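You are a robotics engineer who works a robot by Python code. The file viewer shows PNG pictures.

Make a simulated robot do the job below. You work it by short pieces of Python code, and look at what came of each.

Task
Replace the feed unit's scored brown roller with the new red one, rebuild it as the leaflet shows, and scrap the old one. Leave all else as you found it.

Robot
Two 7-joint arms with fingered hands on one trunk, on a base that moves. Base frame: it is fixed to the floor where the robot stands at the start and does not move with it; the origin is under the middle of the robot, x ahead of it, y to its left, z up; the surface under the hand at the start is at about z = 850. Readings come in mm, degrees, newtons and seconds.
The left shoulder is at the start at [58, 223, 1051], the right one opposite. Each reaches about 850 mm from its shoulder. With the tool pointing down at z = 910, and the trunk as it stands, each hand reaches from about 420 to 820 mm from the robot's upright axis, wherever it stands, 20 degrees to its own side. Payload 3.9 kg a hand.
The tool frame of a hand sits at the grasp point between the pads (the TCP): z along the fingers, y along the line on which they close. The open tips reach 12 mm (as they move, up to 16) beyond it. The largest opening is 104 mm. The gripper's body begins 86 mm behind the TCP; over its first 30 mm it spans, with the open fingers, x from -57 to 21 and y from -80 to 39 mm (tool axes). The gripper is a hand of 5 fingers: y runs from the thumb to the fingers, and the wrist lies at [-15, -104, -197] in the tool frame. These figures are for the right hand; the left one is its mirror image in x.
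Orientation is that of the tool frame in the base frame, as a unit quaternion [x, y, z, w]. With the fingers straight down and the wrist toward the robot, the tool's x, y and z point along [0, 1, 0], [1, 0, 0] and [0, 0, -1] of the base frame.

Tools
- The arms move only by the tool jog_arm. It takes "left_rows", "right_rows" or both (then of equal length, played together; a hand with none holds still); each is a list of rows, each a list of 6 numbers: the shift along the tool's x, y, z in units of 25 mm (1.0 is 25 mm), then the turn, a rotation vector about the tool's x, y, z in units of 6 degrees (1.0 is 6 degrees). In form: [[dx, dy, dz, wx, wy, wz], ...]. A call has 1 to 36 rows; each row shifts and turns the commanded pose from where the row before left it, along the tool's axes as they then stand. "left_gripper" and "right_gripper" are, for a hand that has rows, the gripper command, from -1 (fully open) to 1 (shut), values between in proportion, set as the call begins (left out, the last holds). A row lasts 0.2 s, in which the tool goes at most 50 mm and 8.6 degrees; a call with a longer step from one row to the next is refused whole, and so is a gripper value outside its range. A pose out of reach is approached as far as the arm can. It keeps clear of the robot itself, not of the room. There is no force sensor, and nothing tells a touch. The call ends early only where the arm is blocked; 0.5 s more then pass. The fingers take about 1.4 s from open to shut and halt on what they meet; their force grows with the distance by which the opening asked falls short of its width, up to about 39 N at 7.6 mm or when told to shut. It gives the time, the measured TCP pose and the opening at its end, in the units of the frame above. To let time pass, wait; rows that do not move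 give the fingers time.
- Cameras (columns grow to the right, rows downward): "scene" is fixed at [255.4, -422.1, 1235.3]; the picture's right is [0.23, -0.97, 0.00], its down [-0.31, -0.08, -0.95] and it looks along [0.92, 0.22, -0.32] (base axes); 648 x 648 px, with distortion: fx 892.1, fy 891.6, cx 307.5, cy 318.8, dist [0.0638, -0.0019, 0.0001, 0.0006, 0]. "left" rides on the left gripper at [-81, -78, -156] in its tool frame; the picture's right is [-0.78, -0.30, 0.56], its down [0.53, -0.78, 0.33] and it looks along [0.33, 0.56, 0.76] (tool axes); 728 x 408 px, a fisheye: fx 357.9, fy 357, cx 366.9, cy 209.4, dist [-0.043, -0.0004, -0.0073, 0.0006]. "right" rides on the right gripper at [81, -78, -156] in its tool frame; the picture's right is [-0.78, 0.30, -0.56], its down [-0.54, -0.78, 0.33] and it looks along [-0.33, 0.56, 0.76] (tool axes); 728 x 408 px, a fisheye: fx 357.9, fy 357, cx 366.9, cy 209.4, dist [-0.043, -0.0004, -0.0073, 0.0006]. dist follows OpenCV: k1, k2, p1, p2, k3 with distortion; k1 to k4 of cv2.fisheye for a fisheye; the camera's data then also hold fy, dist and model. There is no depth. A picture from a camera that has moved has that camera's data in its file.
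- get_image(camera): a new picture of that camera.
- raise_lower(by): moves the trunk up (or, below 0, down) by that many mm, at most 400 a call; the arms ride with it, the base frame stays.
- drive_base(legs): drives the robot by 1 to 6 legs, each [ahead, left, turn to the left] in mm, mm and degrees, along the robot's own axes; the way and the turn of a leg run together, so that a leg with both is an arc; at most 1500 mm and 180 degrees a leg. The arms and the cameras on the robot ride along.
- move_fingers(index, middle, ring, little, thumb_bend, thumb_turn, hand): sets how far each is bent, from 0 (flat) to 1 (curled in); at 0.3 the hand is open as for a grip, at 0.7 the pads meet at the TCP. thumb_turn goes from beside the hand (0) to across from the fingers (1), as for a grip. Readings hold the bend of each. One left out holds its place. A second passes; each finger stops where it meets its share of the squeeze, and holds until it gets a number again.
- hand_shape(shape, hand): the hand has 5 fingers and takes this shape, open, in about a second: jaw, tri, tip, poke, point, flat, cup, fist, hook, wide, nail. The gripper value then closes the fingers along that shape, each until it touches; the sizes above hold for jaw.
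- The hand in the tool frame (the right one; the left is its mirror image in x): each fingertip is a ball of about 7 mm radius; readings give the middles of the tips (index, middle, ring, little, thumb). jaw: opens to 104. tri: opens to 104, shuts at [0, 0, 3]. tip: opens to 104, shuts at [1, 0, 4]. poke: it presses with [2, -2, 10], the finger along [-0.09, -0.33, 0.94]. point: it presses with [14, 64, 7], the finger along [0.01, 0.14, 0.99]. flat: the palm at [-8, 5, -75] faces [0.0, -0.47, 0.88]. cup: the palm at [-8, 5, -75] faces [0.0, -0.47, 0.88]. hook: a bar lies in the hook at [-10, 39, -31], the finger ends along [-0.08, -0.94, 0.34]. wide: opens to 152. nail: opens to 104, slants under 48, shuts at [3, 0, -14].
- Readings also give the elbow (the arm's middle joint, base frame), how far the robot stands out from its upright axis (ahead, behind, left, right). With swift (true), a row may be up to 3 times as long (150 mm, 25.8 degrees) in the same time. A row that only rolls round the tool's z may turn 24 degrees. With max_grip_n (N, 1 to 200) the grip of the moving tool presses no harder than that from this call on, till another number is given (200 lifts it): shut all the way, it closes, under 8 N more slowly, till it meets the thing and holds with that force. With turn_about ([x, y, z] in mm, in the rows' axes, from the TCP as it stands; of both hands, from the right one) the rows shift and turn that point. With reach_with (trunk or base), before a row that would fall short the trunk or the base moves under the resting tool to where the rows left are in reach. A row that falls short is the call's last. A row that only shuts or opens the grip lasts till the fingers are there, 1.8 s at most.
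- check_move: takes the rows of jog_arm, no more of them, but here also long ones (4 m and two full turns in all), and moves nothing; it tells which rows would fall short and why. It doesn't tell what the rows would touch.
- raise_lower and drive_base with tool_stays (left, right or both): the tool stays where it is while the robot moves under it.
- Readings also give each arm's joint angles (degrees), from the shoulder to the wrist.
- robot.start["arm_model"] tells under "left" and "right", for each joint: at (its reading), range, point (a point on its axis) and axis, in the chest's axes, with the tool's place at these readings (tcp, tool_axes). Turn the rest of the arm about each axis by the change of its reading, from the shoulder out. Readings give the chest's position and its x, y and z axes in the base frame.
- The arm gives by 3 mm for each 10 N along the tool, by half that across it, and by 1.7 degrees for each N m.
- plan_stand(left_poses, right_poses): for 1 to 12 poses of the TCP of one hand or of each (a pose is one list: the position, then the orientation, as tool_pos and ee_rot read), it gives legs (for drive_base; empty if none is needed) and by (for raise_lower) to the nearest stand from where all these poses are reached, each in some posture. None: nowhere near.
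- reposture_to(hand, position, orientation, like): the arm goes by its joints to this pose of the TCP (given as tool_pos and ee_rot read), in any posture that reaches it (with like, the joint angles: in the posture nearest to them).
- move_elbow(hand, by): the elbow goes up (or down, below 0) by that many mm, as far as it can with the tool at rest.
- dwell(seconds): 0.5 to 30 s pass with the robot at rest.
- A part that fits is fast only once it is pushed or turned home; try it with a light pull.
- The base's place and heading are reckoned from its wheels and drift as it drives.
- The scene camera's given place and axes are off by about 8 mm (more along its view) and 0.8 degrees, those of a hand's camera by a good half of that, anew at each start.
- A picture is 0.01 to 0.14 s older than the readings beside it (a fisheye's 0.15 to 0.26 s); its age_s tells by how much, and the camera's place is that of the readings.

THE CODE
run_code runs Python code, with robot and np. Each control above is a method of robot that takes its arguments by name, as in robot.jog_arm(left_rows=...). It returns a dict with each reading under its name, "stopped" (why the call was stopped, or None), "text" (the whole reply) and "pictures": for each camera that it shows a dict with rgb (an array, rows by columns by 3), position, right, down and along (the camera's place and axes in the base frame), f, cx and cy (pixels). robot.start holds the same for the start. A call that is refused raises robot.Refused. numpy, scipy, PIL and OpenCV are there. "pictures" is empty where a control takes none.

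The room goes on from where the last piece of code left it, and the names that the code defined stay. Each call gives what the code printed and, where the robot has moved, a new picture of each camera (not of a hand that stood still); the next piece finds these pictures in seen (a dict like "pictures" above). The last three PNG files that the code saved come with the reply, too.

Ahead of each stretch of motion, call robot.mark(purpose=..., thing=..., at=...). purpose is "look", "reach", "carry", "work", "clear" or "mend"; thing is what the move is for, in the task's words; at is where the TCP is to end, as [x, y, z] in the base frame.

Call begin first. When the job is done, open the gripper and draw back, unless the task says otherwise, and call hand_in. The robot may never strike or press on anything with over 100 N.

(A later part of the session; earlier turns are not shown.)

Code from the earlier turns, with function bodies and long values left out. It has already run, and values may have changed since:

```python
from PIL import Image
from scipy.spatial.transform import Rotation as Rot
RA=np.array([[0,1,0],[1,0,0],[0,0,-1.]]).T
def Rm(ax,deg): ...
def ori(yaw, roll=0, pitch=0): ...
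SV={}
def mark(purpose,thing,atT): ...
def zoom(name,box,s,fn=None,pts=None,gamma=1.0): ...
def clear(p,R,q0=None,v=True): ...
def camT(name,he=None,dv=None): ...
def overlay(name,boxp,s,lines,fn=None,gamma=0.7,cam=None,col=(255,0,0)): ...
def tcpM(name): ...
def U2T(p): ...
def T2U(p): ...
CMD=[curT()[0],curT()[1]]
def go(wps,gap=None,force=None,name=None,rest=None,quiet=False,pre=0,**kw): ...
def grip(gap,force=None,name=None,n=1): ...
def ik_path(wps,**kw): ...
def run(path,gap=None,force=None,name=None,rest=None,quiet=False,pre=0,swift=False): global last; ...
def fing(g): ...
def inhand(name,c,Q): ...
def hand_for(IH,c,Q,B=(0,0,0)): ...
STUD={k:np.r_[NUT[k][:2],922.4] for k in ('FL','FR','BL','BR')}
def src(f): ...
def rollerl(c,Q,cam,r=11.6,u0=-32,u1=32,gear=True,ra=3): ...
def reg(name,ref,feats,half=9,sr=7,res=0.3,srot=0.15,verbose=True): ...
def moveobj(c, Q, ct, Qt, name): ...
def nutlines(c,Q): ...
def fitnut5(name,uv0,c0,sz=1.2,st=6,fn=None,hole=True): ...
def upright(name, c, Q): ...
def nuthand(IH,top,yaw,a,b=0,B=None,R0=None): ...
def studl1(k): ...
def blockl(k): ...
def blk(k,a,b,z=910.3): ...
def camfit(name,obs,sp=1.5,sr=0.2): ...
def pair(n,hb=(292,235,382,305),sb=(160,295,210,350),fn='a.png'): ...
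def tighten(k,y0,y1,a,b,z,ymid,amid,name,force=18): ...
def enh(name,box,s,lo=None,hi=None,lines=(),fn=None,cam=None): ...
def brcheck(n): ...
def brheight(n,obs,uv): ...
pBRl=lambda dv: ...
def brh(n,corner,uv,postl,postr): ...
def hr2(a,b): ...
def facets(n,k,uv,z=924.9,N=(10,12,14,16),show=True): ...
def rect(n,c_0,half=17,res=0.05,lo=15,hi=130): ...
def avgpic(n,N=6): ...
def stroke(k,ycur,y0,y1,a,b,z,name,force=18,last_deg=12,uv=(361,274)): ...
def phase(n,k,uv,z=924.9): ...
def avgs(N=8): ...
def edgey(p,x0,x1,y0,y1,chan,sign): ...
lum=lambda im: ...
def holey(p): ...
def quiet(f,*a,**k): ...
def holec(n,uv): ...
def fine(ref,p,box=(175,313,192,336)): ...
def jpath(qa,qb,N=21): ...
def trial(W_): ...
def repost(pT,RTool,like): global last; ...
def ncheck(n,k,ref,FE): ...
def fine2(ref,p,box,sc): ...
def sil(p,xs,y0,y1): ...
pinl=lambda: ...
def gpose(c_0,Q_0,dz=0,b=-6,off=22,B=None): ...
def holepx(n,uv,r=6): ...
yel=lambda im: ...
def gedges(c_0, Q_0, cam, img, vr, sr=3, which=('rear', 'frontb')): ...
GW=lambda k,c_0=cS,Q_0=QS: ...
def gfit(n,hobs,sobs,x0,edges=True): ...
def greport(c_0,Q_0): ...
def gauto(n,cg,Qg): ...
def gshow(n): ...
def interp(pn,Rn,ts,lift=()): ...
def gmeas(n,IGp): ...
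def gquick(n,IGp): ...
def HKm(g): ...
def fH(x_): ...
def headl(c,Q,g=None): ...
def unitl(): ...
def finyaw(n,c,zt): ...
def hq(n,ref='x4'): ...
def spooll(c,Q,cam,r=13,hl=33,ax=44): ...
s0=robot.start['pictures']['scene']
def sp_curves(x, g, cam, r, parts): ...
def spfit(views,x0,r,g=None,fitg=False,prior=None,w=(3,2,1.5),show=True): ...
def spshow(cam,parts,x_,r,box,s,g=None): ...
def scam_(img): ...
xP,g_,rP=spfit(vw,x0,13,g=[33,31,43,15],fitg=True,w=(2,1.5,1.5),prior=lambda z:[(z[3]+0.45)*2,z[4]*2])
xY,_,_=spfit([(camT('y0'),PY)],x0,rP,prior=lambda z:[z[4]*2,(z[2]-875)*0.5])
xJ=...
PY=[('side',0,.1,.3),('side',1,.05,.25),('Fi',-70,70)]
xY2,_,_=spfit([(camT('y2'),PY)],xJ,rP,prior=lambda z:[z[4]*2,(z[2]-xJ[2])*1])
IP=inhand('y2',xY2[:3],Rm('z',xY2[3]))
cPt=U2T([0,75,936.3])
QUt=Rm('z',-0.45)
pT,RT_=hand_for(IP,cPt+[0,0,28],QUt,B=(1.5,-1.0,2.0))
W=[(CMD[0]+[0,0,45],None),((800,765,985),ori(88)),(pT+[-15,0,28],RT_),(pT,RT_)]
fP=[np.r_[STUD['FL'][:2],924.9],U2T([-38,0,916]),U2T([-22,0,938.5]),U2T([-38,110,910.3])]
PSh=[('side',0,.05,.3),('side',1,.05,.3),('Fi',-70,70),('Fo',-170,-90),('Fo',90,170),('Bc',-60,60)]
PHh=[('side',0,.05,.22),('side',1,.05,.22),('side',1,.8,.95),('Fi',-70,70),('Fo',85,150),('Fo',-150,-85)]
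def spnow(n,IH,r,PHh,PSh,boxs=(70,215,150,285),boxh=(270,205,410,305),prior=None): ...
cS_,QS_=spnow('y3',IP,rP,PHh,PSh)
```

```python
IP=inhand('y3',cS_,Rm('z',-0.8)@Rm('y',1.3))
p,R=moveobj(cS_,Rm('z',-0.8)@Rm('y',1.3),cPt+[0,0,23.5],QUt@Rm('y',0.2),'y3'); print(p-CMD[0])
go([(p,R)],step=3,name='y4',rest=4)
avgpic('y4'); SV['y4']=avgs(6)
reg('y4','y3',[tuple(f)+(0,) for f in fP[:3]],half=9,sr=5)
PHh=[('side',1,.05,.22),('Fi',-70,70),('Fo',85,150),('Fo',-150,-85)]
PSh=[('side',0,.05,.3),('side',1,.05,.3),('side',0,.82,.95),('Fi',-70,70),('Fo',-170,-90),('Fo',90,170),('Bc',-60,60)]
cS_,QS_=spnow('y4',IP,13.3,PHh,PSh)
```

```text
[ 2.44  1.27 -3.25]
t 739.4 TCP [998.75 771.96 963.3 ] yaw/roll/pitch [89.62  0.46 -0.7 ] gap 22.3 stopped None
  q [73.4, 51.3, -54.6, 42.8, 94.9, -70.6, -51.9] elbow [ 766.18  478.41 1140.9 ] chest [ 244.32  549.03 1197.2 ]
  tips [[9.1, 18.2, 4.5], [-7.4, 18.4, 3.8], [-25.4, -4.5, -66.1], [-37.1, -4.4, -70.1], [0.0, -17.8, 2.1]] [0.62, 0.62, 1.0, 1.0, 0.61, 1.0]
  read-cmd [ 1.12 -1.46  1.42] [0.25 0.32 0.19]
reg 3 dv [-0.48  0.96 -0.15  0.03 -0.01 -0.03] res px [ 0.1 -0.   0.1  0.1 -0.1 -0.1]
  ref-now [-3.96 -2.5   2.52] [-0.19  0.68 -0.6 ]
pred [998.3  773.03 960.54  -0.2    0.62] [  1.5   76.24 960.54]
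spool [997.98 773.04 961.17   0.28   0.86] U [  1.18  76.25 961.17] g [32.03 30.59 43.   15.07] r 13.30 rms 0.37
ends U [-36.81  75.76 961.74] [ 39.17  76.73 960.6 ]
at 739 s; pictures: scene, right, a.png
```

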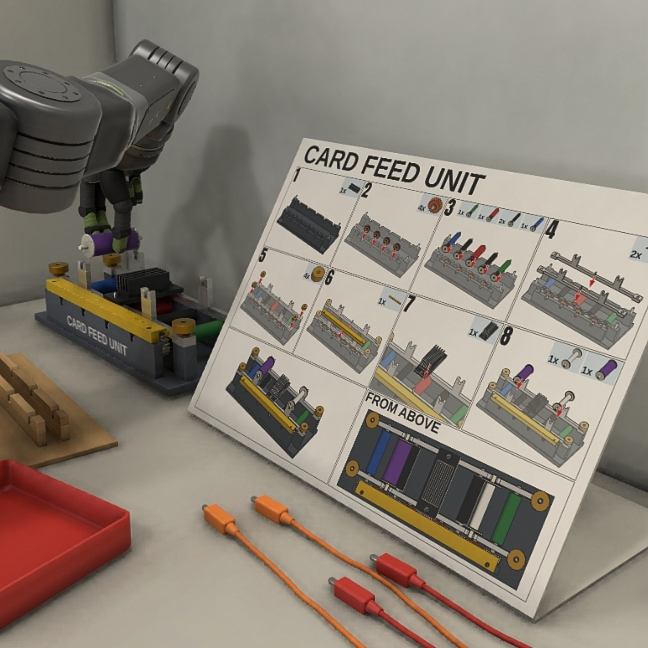

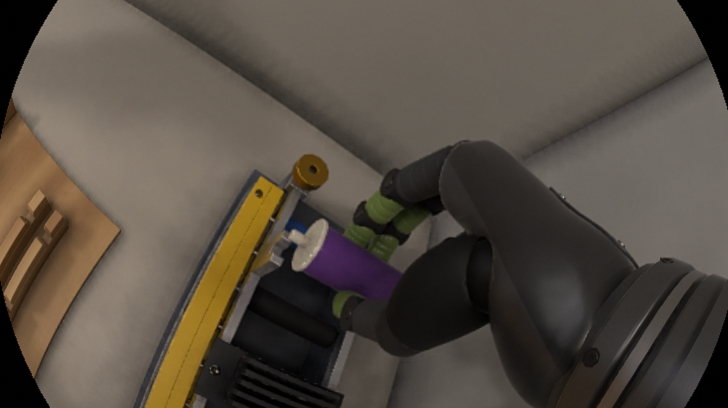

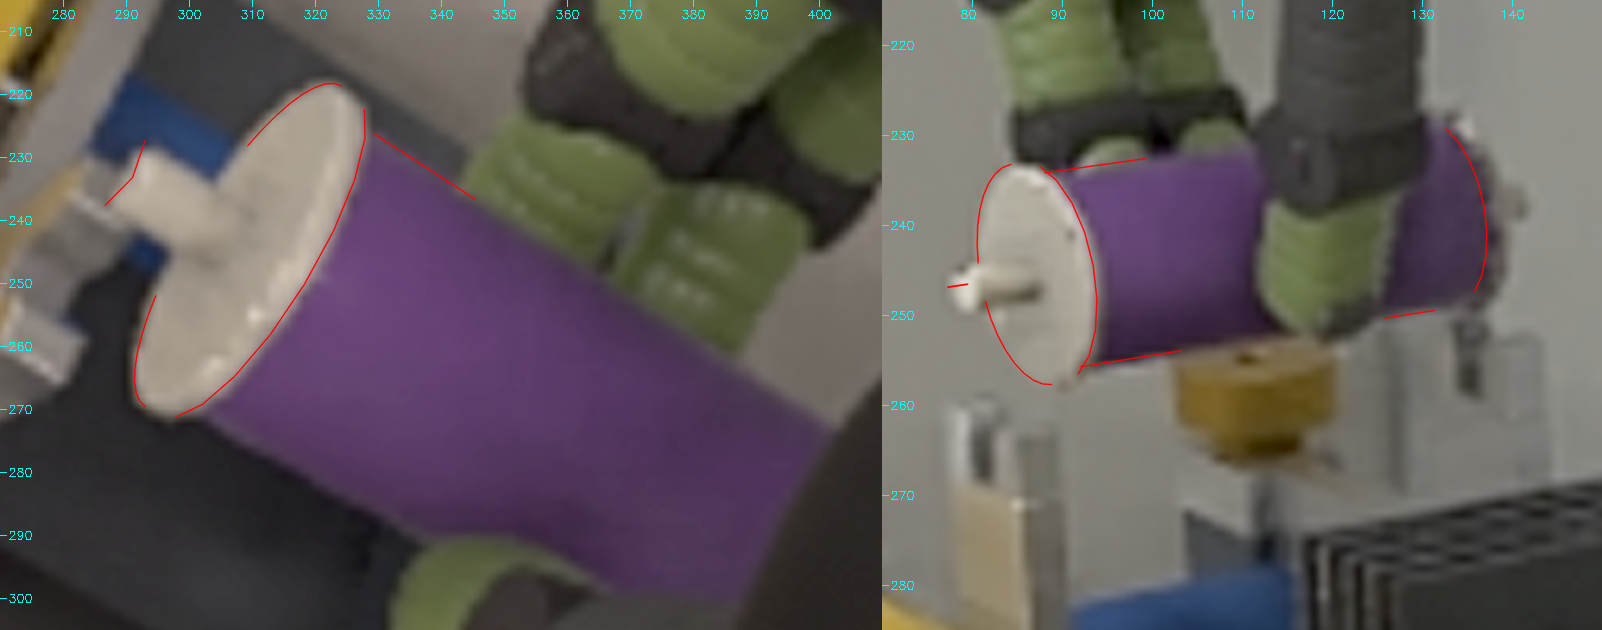

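```python
R=Rm('z',-0.4)@CMD[1]
run([(CMD[0]+np.array(d),R) for d in ([-1.1,-1.2,-1.5],[-1.1,-1.2,-5],[-1.1,-1.2,-9],[-1.1,-1.2,-12.5])],name='y5',rest=3)
avgpic('y5'); SV['y5']=avgs(6)
reg('y5','y4',[tuple(f)+(0,) for f in fP[:3]],half=9,sr=5)
PSh=[('side',0,.05,.3),('side',1,.05,.3),('side',0,.82,.95),('Fi',-70,70),('Fo',-170,-90),('Bc',-60,60)]
cS_,QS_=spnow('y5',IP,13.3,PHh,PSh)
```

```text
t 740.9 TCP [996.94 771.93 952.2 ] yaw/roll/pitch [89.15  0.45 -0.7 ] gap 22.3 stopped None
  q [71.6, 51.6, -54.3, 44.0, 95.1, -69.1, -51.4] elbow [ 770.81  478.23 1135.8 ] chest [ 244.32  549.03 1197.2 ]
  tips [[9.1, 18.2, 4.5], [-7.4, 18.4, 3.8], [-25.4, -4.5, -66.1], [-37.1, -4.4, -70.1], [0.0, -17.8, 2.1]] [0.62, 0.62, 1.0, 1.0, 0.61, 1.0]
  read-cmd [ 0.41 -0.3   2.82] [0.25 0.32 0.11]
reg 3 dv [-0.09  0.29 -0.65 -0.03  0.04 -0.02] res px [-0.   0.1 -0.3 -0.3  0.3  0.2]
  ref-now [ 1.57  0.83 11.74] [ 0.05 -0.05  0.46]
pred [996.72 772.2  948.8   -0.66   0.67] [ -0.07  75.4  948.8 ]
spool [996.66 772.57 949.06  -0.02   0.48] U [ -0.13  75.77 949.06] g [32.03 30.59 43.   15.07] r 13.30 rms 0.31
ends U [-38.13  75.49 949.38] [ 37.86  76.06 948.74]
at 741 s; pictures: scene, right, a.png
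```

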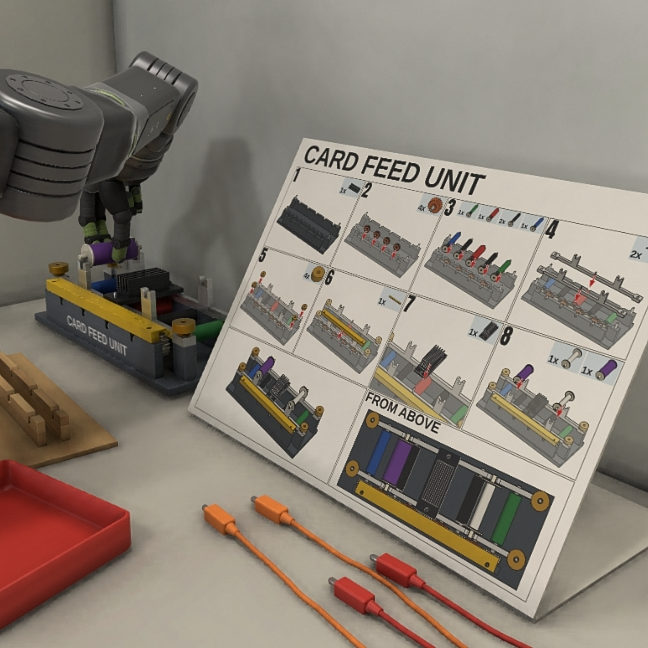

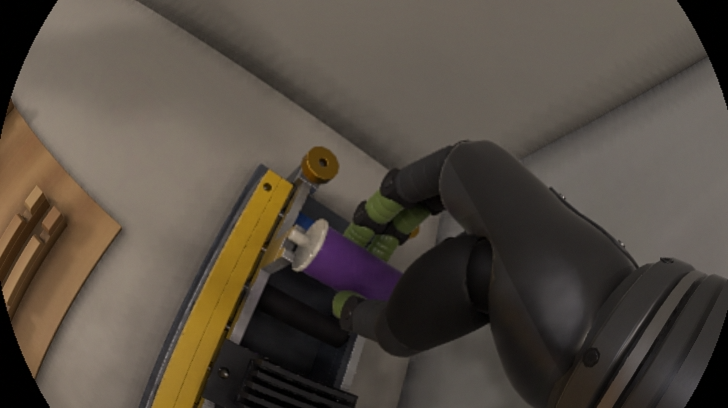

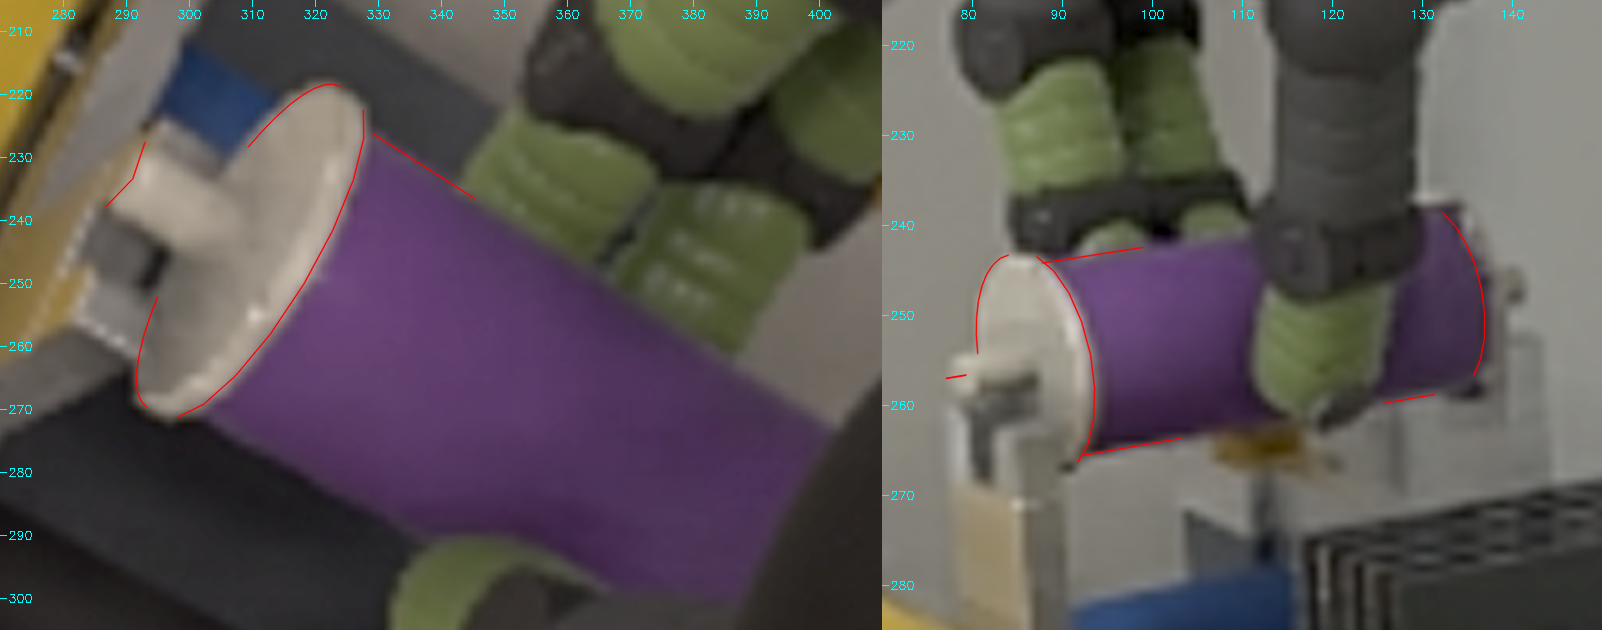

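```python
run([(CMD[0]+np.array(d),CMD[1]) for d in ([0,-0.6,-2],[0,-0.7,-5],[0,-0.7,-8],[0,-0.7,-11],[0,-0.7,-13])],name='y6',rest=3)
avgpic('y6'); SV['y6']=avgs(6)
reg('y6','y4',[tuple(f)+(0,) for f in fP[:3]],half=9,sr=5)
cS_,QS_=spnow('y6',IP,13.3,[('side',1,.05,.22),('Fi',-70,70),('Fo',85,115),('Fo',-115,-85)],PSh,boxs=(70,225,150,295))
Image.fromarray(np.hstack([zoom(s,(70,235,150,290),10,gamma=0.7) for s in (s0,SV['y6'])])).save('b.png')
```

```text
t 743.0 TCP [995.73 771.57 939.3 ] yaw/roll/pitch [89.15  0.56 -0.67] gap 23.5 stopped None
  q [69.9, 51.4, -53.8, 43.7, 95.4, -67.9, -52.3] elbow [ 768.96  477.91 1127.9 ] chest [ 245.26  547.49 1196.  ]
  tips [[7.5, 17.8, 2.6], [-9.0, 17.6, 3.3], [-25.4, -4.5, -66.1], [-37.1, -4.4, -70.1], [0.0, -17.8, 2.1]] [0.62, 0.62, 1.0, 1.0, 0.61, 1.0]
  read-cmd [-0.8   0.04  2.92] [0.36 0.36 0.12]
  skip (np.float64(958.201172009498), np.float64(697.098448233771), np.float64(915.9999999999999), 0) 0.79
reg 2 dv [ 0.58 -0.51 -0.   -0.05  0.    0.15] res px [-0.1 -0.   0.1  0. ]
  ref-now [ 2.23  1.82 23.97] [-0.03 -0.05  0.29]
pred [996.06 771.22 936.56  -0.48   0.67] [ -0.72  74.41 936.56]
spool [996.35 771.84 936.49  -1.2    0.3 ] U [ -0.44  75.04 936.49] g [32.03 30.59 43.   15.07] r 13.30 rms 0.32
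ends U [-38.44  75.54 936.69] [ 37.56  74.54 936.29]
at 743 s; pictures: scene, right, a.png, b.png
```

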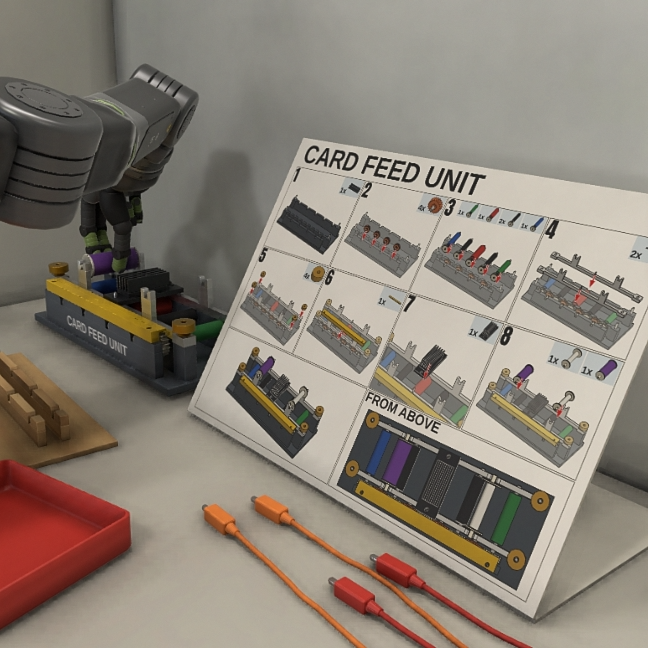

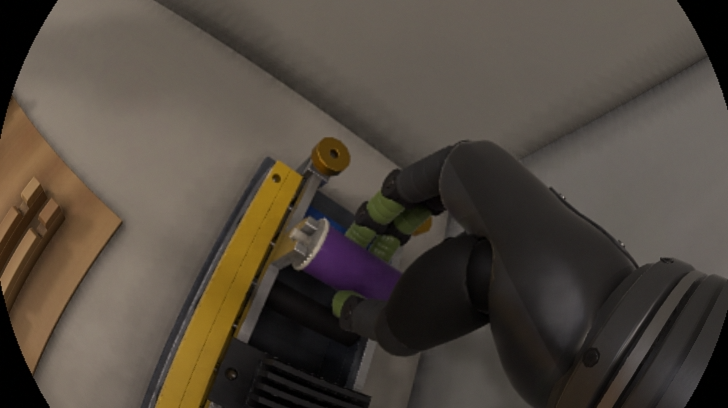

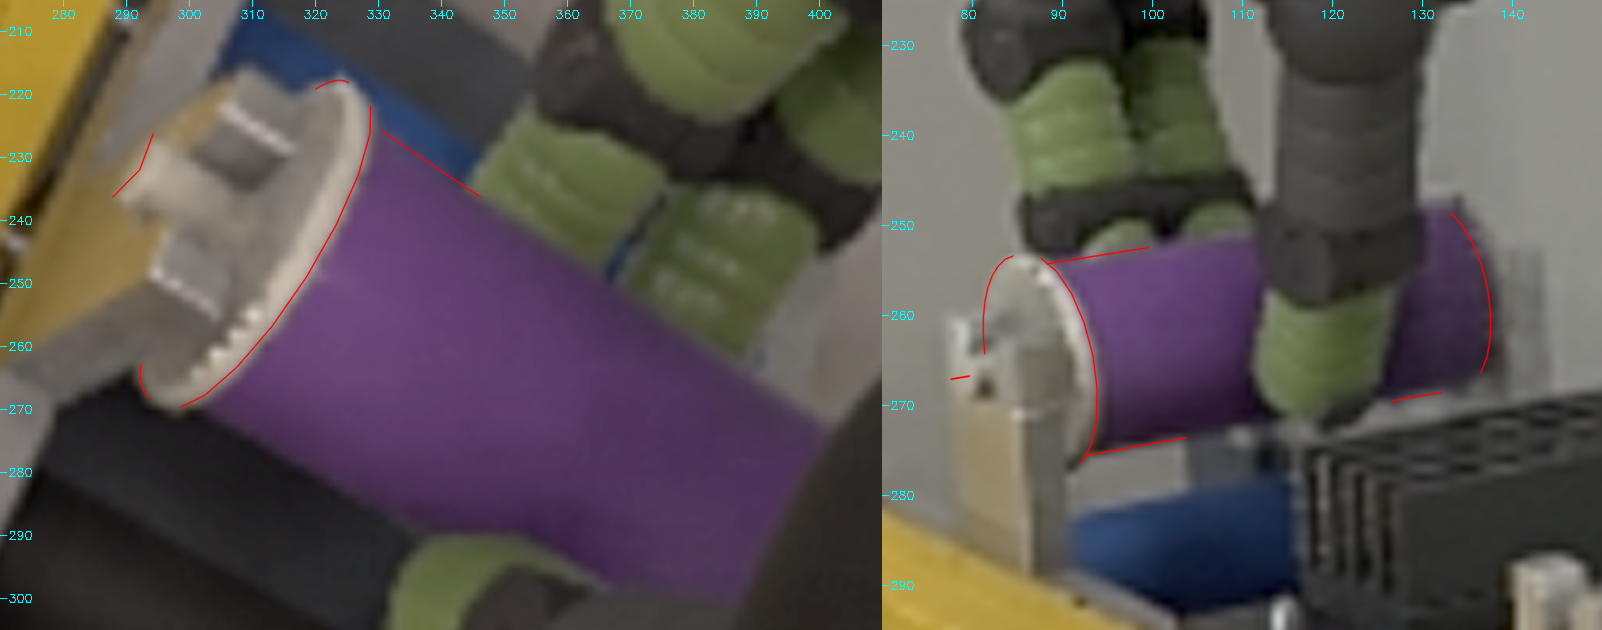

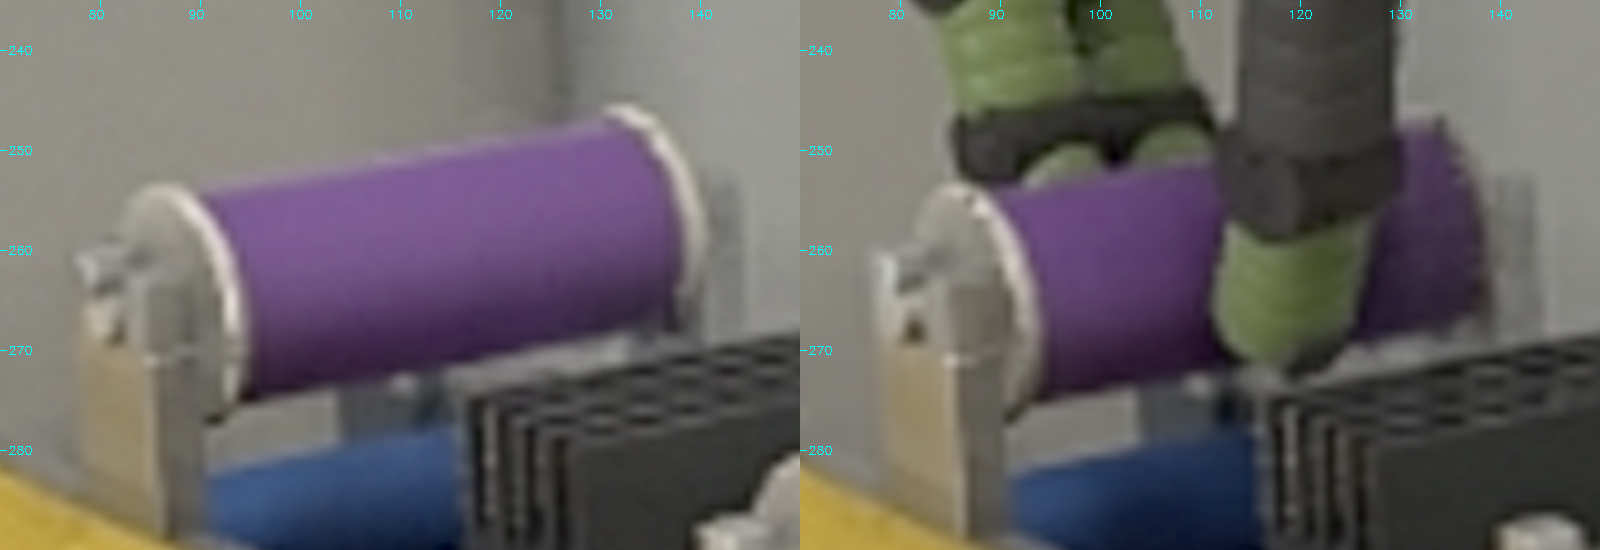

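```python
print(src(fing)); print(fing(20).round(1))
cW=xJ[:3]+Rm('z',-6.3)@[0,-80,0]; cB=cW+Rm('z',-6.3)@[0,-40,0]; dW=Rm('z',-6.3)[:,0]
print(cW,cB)
def segd(P,c,d,h): 
    t=np.clip((P-c)@d,-h,h); return np.linalg.norm(P-c-t[:,None]*d,axis=1)
for roll in (0,-8,-12,-15,-20):
  for g in (20,24,28):
    for off in (0,2,4):
        R=Rm('z',-6.3)@ori(90,roll); p=cW-R@[0,0.3-off,5.3]; S=fing(g); P=S[:,:3]@R.T+p
        db=min((segd(P+s*(-R[:,2]),cB,dW,32)-11.6-S[:,3]).min() for s in (0,5,10)); dw=min((segd(P+s*(-R[:,2]),cW,dW,30)-7-S[:,3]).min() for s in (0,3,6))
        if g!=20 or off==0: print(roll,g,off,'brown %.1f white %.1f'%(db,dw),end=' | ')
  print()
  clear(p,R,[47,68,-65,126,47,-52,34])
Image.fromarray(np.hstack([overlay('y0',(160,335,380,408),4,spooll(cW,Rm('z',-6.3),camT('y0'),r=7)),overlay('y1',(160,335,380,408),4,spooll(cW,Rm('z',-6.3),camT('y1'),r=7))])).save('a.png')
```

```text
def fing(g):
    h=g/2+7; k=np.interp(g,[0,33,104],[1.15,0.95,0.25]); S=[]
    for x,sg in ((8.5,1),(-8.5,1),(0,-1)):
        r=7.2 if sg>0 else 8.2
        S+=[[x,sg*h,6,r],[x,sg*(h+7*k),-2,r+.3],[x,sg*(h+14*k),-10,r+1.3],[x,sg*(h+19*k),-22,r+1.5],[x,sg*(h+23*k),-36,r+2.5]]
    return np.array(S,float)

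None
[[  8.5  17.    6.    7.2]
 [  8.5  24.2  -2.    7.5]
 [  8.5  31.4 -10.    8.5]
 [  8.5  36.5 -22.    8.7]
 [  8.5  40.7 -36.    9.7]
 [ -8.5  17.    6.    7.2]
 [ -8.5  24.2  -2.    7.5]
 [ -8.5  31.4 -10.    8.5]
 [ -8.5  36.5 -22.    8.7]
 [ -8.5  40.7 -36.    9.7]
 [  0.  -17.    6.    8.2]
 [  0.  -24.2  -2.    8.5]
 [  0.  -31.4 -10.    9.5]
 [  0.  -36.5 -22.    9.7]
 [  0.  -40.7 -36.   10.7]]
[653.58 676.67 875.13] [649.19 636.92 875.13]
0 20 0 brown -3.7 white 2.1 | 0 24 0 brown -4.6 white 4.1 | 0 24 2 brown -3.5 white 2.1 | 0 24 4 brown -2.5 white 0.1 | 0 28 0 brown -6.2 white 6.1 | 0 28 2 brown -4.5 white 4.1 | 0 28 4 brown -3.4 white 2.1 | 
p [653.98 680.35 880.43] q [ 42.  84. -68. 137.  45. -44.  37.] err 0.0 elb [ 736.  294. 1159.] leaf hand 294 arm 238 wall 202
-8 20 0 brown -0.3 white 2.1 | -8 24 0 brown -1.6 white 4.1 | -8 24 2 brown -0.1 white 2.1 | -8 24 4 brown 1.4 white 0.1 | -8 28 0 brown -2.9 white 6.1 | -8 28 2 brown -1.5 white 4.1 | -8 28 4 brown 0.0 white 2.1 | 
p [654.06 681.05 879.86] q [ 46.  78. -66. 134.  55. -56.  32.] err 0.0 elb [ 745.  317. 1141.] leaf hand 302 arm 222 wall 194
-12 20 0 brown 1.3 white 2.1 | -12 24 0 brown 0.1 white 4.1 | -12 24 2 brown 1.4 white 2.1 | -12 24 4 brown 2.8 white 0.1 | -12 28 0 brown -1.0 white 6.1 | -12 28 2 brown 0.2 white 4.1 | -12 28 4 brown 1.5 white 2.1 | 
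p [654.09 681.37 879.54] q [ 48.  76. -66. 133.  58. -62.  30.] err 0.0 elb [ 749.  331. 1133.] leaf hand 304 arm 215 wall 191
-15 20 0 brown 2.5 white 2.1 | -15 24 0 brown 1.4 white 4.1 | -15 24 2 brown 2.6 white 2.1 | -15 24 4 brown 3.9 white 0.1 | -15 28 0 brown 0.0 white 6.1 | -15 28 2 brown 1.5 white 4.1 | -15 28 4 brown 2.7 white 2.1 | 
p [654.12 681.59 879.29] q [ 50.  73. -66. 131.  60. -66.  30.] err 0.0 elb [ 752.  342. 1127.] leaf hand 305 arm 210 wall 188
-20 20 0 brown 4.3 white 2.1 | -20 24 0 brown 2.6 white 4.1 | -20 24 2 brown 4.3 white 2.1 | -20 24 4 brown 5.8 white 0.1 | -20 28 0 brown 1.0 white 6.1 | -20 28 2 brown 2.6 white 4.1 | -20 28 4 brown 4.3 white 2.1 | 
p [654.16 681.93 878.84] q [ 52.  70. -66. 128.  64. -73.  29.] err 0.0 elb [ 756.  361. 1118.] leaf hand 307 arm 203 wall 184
at 743 s; pictures: a.png
```

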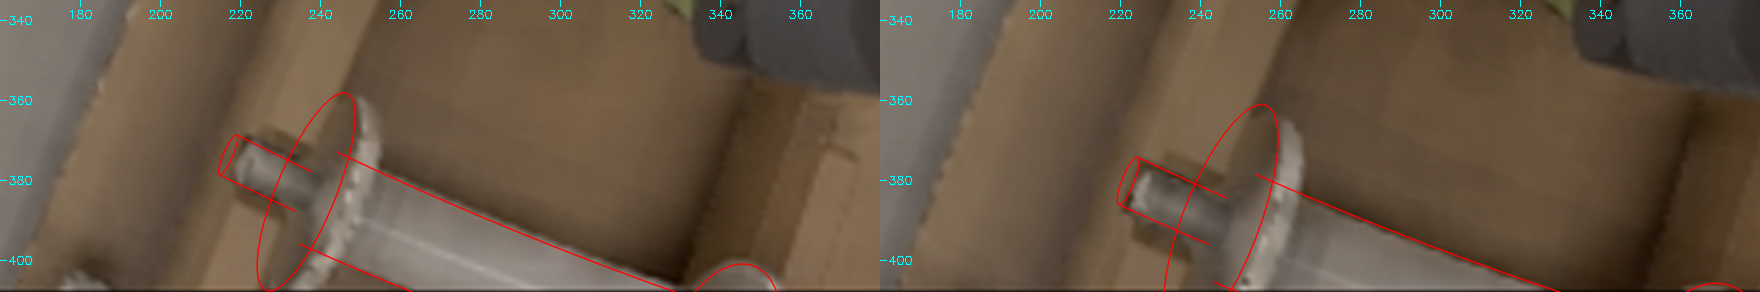

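```python
p1=CMD[0]+[0,0,40]
mark('clear','purple spool',p1)
go([(p1,None)],gap=42,pre=3,endstep=25,quiet=True)
RW=Rm('z',-6.3)@ori(90,-17); pW=cW-RW@[0,0,5.3]; Bw=np.array([-1.5,0.5,4.0])
ph=pW-24*RW[:,2]-Bw
W=[((900,755,995),ori(88,-4)),(ph-35*RW[:,2]+[20,0,0],RW),(ph,RW)]
ik_path(W)
mark('reach','white spool',pW)
go(W,gap=22,name='z0',rest=4,startstep=25,endstep=6)
avgpic('z0'); SV['z0']=avgs(6)
overlay('z0',(225,200,415,350),6,spooll(cW,Rm('z',-6.3),camT('z0'),r=7,hl=32,ax=42)+rollerl(cB,Rm('z',-6.3),camT('z0'),gear=False),fn='a.png')
Image.fromarray(np.hstack([zoom(s,(70,235,150,290),10,gamma=0.7) for s in (s0,SV['z0'])])).save('b.png')
```

```text
13 rows; leaflet 133 wall 69 ikerr 0.0 end q [ 57.  73. -69. 130.  65. -70.  29.] elbow [ 755.  352. 1138.]
t 749.0 TCP [654.86 682.89 902.2 ] yaw/roll/pitch [ 83.31 -16.73   1.97] gap 21.1 stopped None
  q [56.5, 73.3, -68.3, 131.4, 65.4, -69.8, 29.5] elbow [ 756.27  351.39 1139.5 ] chest [ 244.43  547.64 1198.4 ]
  tips [[8.7, 18.0, 3.9], [-9.1, 17.9, 4.0], [-25.1, -6.6, -55.0], [-35.8, -9.0, -61.4], [-0.3, -19.4, 2.6]] [0.61, 0.61, 0.95, 0.96, 0.62, 1.0]
  read-cmd [-1.15 -1.8   3.05] [ 0.16  0.02 -0.11]
at 749 s; pictures: scene, right, a.png, b.png
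```

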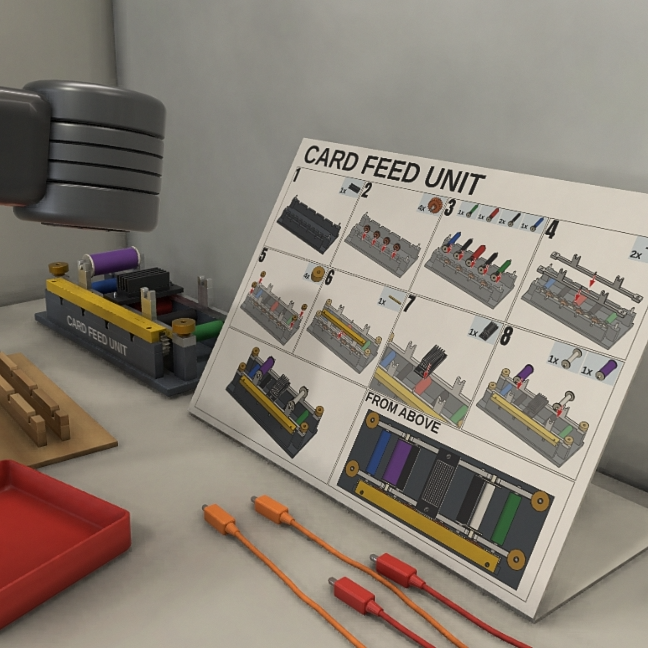

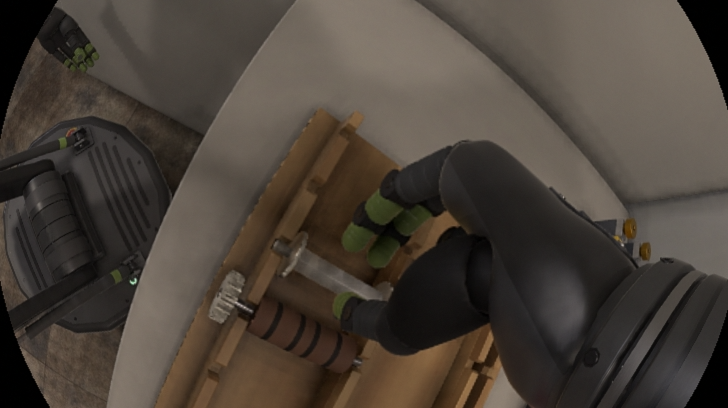

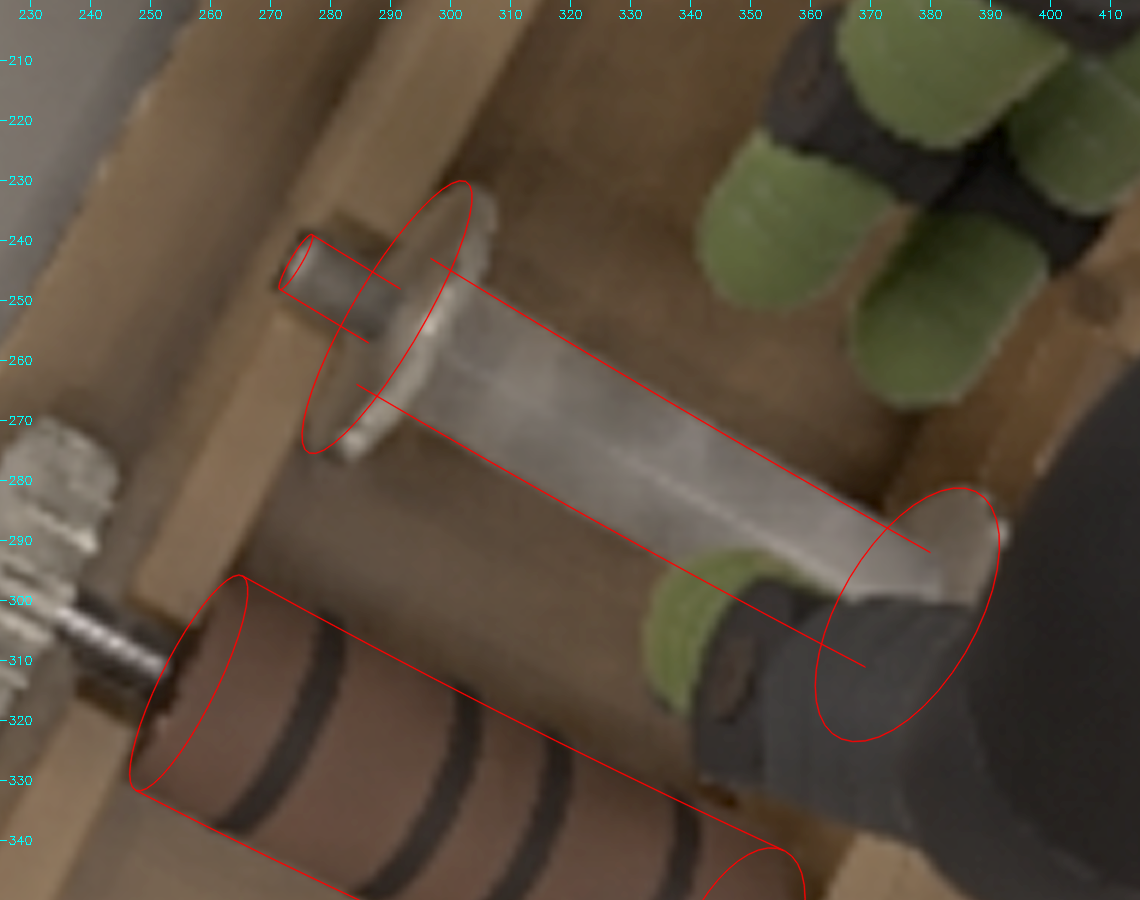

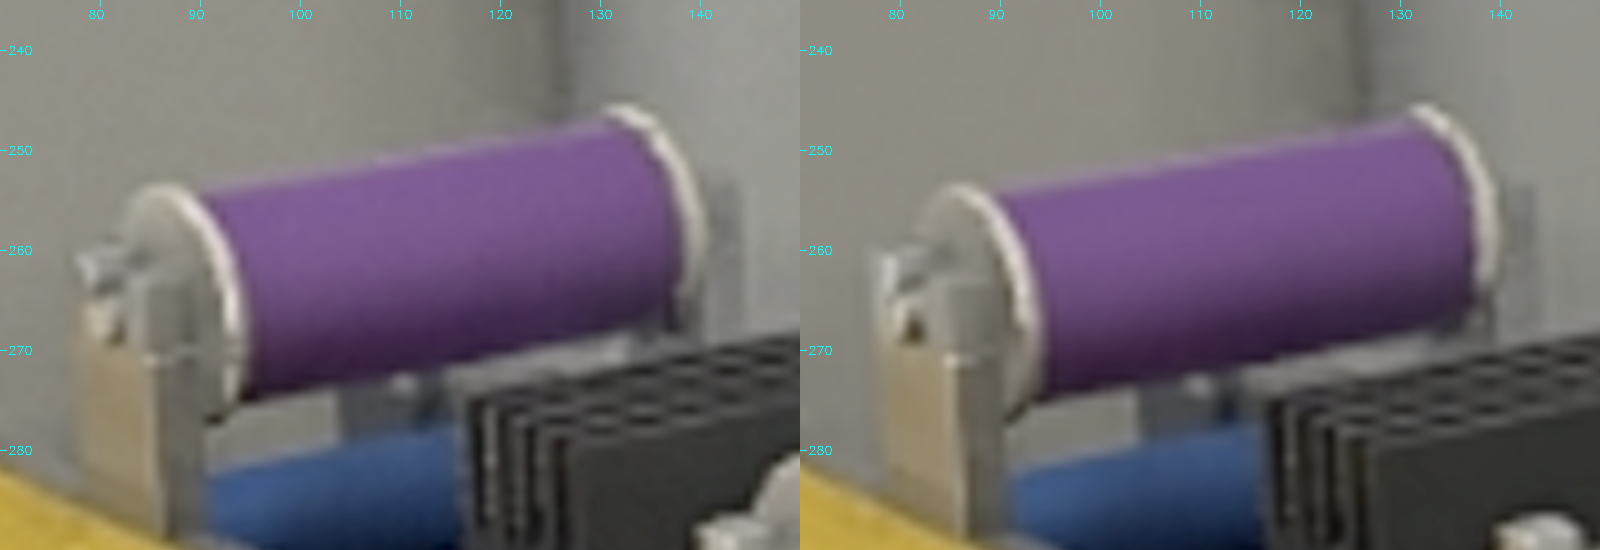

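```python
PZ=[('side',0,.2,.8),('side',1,.2,.55),('Fi',-75,-35),('Fi',35,75)]
x0=np.r_[cW+1.3*dW,-6.3,0]
a0=spshow(camT('z0'),PZ,x0,7,(265,220,405,330),5)
vw=[(camT('z0'),PZ),(camT('y0'),[('side',1,.25,.8),('Fi',-80,-35)]),(camT('y1'),[('side',1,.25,.7)])]
a1=spshow(camT('y0'),vw[1][1],x0,7,(230,340,370,408),5)
Image.fromarray(np.vstack([a0,a1])).save('a.png')
```

```text
at 749 s; pictures: a.png
```

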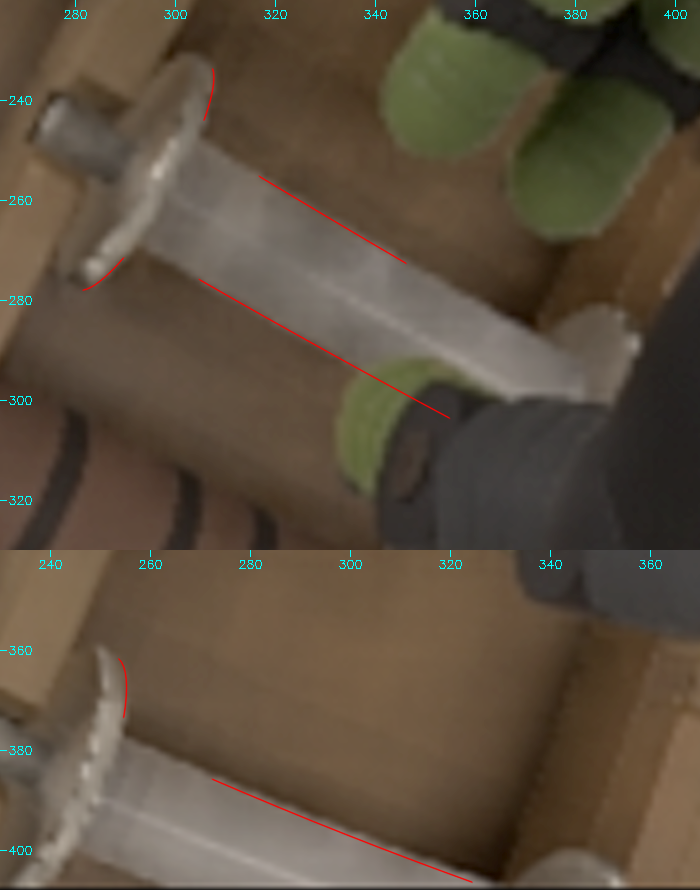

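```python
PZ=[('side',1,.2,.8),('side',0,.15,.5),('Fi',-75,-35),('Fi',35,75)]
vw=[(camT('z0'),PZ),(camT('y0'),[('side',1,.25,.8),('Fi',-80,-35)]),(camT('y1'),[('side',1,.25,.65)])]
xW,_,_=spfit(vw,x0,7,prior=lambda z:[z[4]*2],w=(2,1.5))
print(inhand('z0',xW[:3],np.eye(3))[0])
p_,R_=tcpM('z0'); tgt=xW[:3]-R_@[0,0.1,5.4]; d=tgt-p_; print(d,R_.T@d)
```

```text
spool [653.69 676.39 878.41  -6.15   0.07] U [-342.34  -23.1   878.41] g [32.03 30.59 43.   15.07] r 7.00 rms 0.33
[ 0.42  0.59 24.68]
[ -1.01  -5.04 -18.59] [ 0.42  0.49 19.28]
at 749 s; pictures: none, as the robot has not moved
```

```python
xW2,_,_=spfit([(camT('z0'),PZ)],x0,7,prior=lambda z:[z[4]*2,(z[2]-875)*5],w=(2,1.5))
print(inhand('z0',xW2[:3],np.eye(3))[0])
dd=R_@[0.0,1.2,19.8]
run([(CMD[0]+dd*k,CMD[1]) for k in (0.15,0.4,0.65,0.87,1)],name='z1',rest=3)
avgpic('z1')
fR=[(318,180,881),(300,215,881),(345,128,881),(230,345,881),(300,150,854)]
reg('z1','z0',fR,half=8,sr=4)
overlay('z1',(245,195,415,335),6,spooll(xW2[:3],Rm('z',-6.2),camT('z1'),r=7,hl=32,ax=42)+rollerl(cB,Rm('z',-6.3),camT('z1'),gear=False),fn='a.png');
```

```text
spool [654.79 676.68 875.    -6.4    0.02] U [-341.24  -22.81  875.  ] g [32.03 30.59 43.   15.07] r 7.00 rms 0.18
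[-0.64  1.96 27.82]
t 750.7 TCP [656.06 679.95 884.6 ] yaw/roll/pitch [ 83.31 -16.73   1.97] gap 21.1 stopped None
  q [54.1, 73.4, -69.6, 130.6, 62.5, -67.2, 29.5] elbow [ 752.66  351.32 1136.5 ] chest [ 244.35  547.58 1198.4 ]
  tips [[8.7, 18.0, 3.9], [-9.1, 17.9, 4.0], [-25.1, -6.6, -55.0], [-35.8, -9.0, -61.4], [-0.3, -19.4, 2.6]] [0.61, 0.61, 0.95, 0.96, 0.62, 1.0]
  read-cmd [ 0.57 -0.18  4.75] [ 0.16  0.02 -0.11]
reg 5 dv [-0.51 -0.52 -0.28 -0.06  0.01 -0.02] res px [ 0.1  0.1 -0.1 -0.3  0.5 -0.1  0.  -0.  -2.9  3.5]
  ref-now [-0.67  3.68 17.92] [ 0.06 -0.01  0.02]
at 751 s; pictures: scene, right, a.png
```

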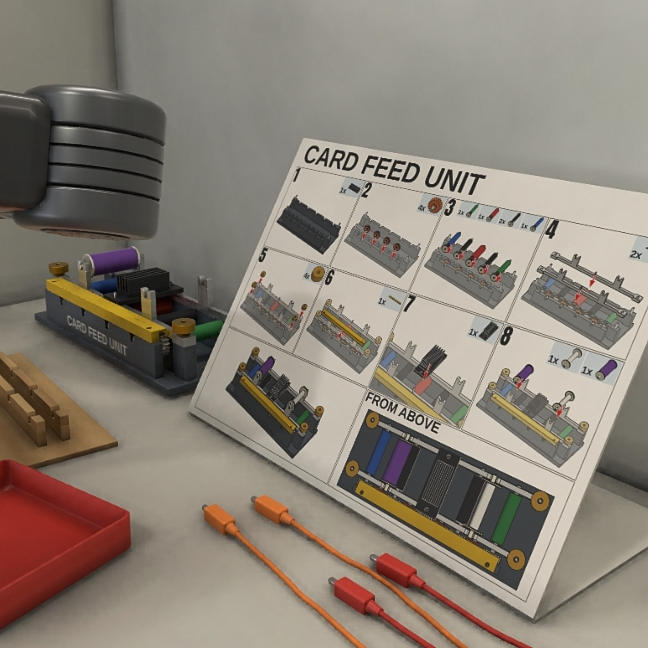

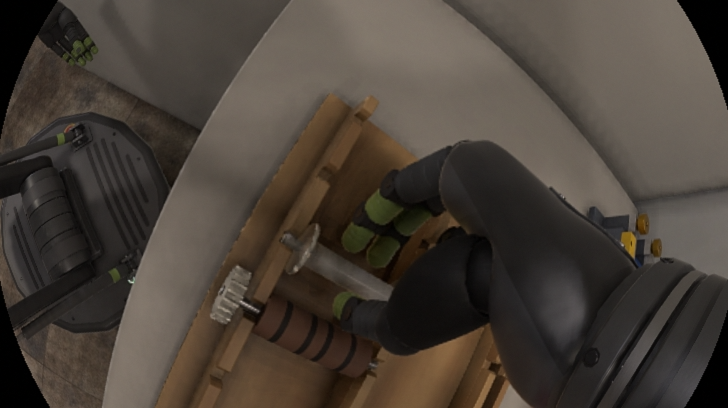

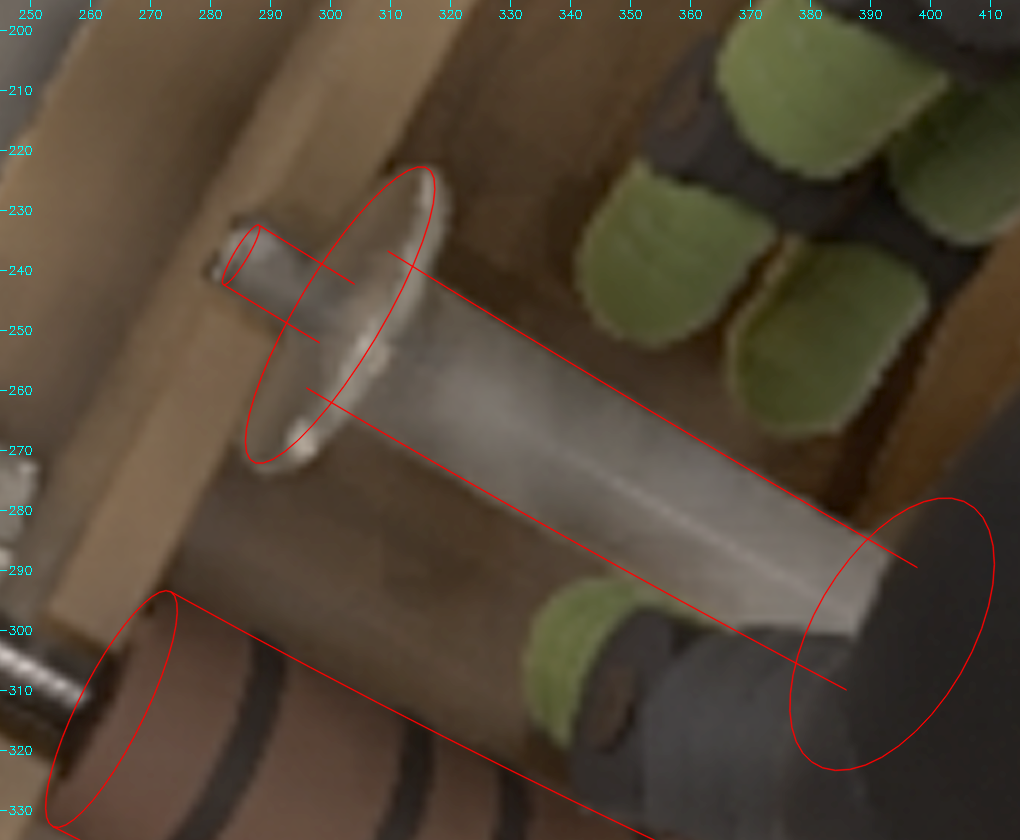

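```python
PZ1=[('side',1,.2,.8),('side',0,.15,.45),('Fi',-90,-35),('Fi',35,90)]
xW3,_,_=spfit([(camT('z1'),PZ1)],xW2,7,prior=lambda z:[z[4]*2],w=(2,1.5)); print(inhand('z1',xW3[:3],np.eye(3))[0])
xW4,_,_=spfit([(camT('z1'),PZ1),(camT('z0'),PZ)],xW2,7,prior=lambda z:[z[4]*2],w=(2,1.5)); iw=inhand('z1',xW4[:3],np.eye(3))[0]; print(iw)
print(inhand('z1',xW2[:3],np.eye(3))[0])
```

```text
spool [654.34 676.32 876.28  -5.89   0.04] U [-341.69  -23.16  876.28] g [32.03 30.59 43.   15.07] r 7.00 rms 0.22
[ 0.86 -0.55  8.53]
spool [654.68 676.51 875.41  -6.11   0.01] U [-341.35  -22.97  875.41] g [32.03 30.59 43.   15.07] r 7.00 rms 0.26
[ 0.53 -0.08  9.3 ]
[0.45 0.21 9.63]
at 751 s; pictures: none, as the robot has not moved
```

```python
p_,R_=tcpM('z1'); dd=R_@[0.3,-0.2,3.8]
run([(CMD[0]+dd*k,CMD[1]) for k in (0.6,1)],name='z2',rest=2)
avgpic('z2'); reg('z2','z1',[(325,175,881),(305,210,881),(368,105,881),(235,345,881)],half=8,sr=4)
iw=inhand('z2',xW4[:3],np.eye(3))[0]; print(iw)
if 4.2<iw[2]<6.6 and abs(iw[1])<1.5:
    grip(9,20,'z3',n=3); avgpic('z3')
    xW5,_,_=spfit([(camT('z3'),[('side',1,.15,.3),('side',0,.12,.3),('Fi',-90,-35),('Fi',35,90)])],xW4,7,prior=lambda z:[z[4]*2,(z[2]-875.3)*2],w=(2,1.5)); print(inhand('z3',xW5[:3],np.eye(3))[0])
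    overlay('z3',(245,195,415,335),6,spooll(xW5[:3],Rm('z',xW5[3]),camT('z3'),r=7,hl=32,ax=42),fn='a.png')
```

```text
t 751.6 TCP [654.99 679.57 879.2 ] yaw/roll/pitch [ 83.31 -16.73   1.97] gap 21.1 stopped None
  q [53.5, 73.1, -69.9, 130.5, 61.6, -66.8, 29.8] elbow [ 755.05  349.81 1134.7 ] chest [ 244.43  547.64 1198.4 ]
  tips [[8.7, 18.0, 3.9], [-9.1, 17.9, 4.0], [-25.1, -6.6, -55.0], [-35.8, -9.0, -61.4], [-0.3, -19.4, 2.6]] [0.61, 0.61, 0.95, 0.96, 0.62, 1.0]
  read-cmd [-0.06  0.69  2.93] [ 0.16  0.02 -0.11]
reg 4 dv [-0.36  0.52 -1.38  0.15 -0.    0.06] res px [ 0.   0.1 -0.4  1.   0.1 -0.5  0.1 -0.2]
  ref-now [ 0.91 -1.39  6.4 ] [-0.21  0.01 -0.08]
[-0.52 -3.18  3.53]
at 752 s; pictures: scene, right
```

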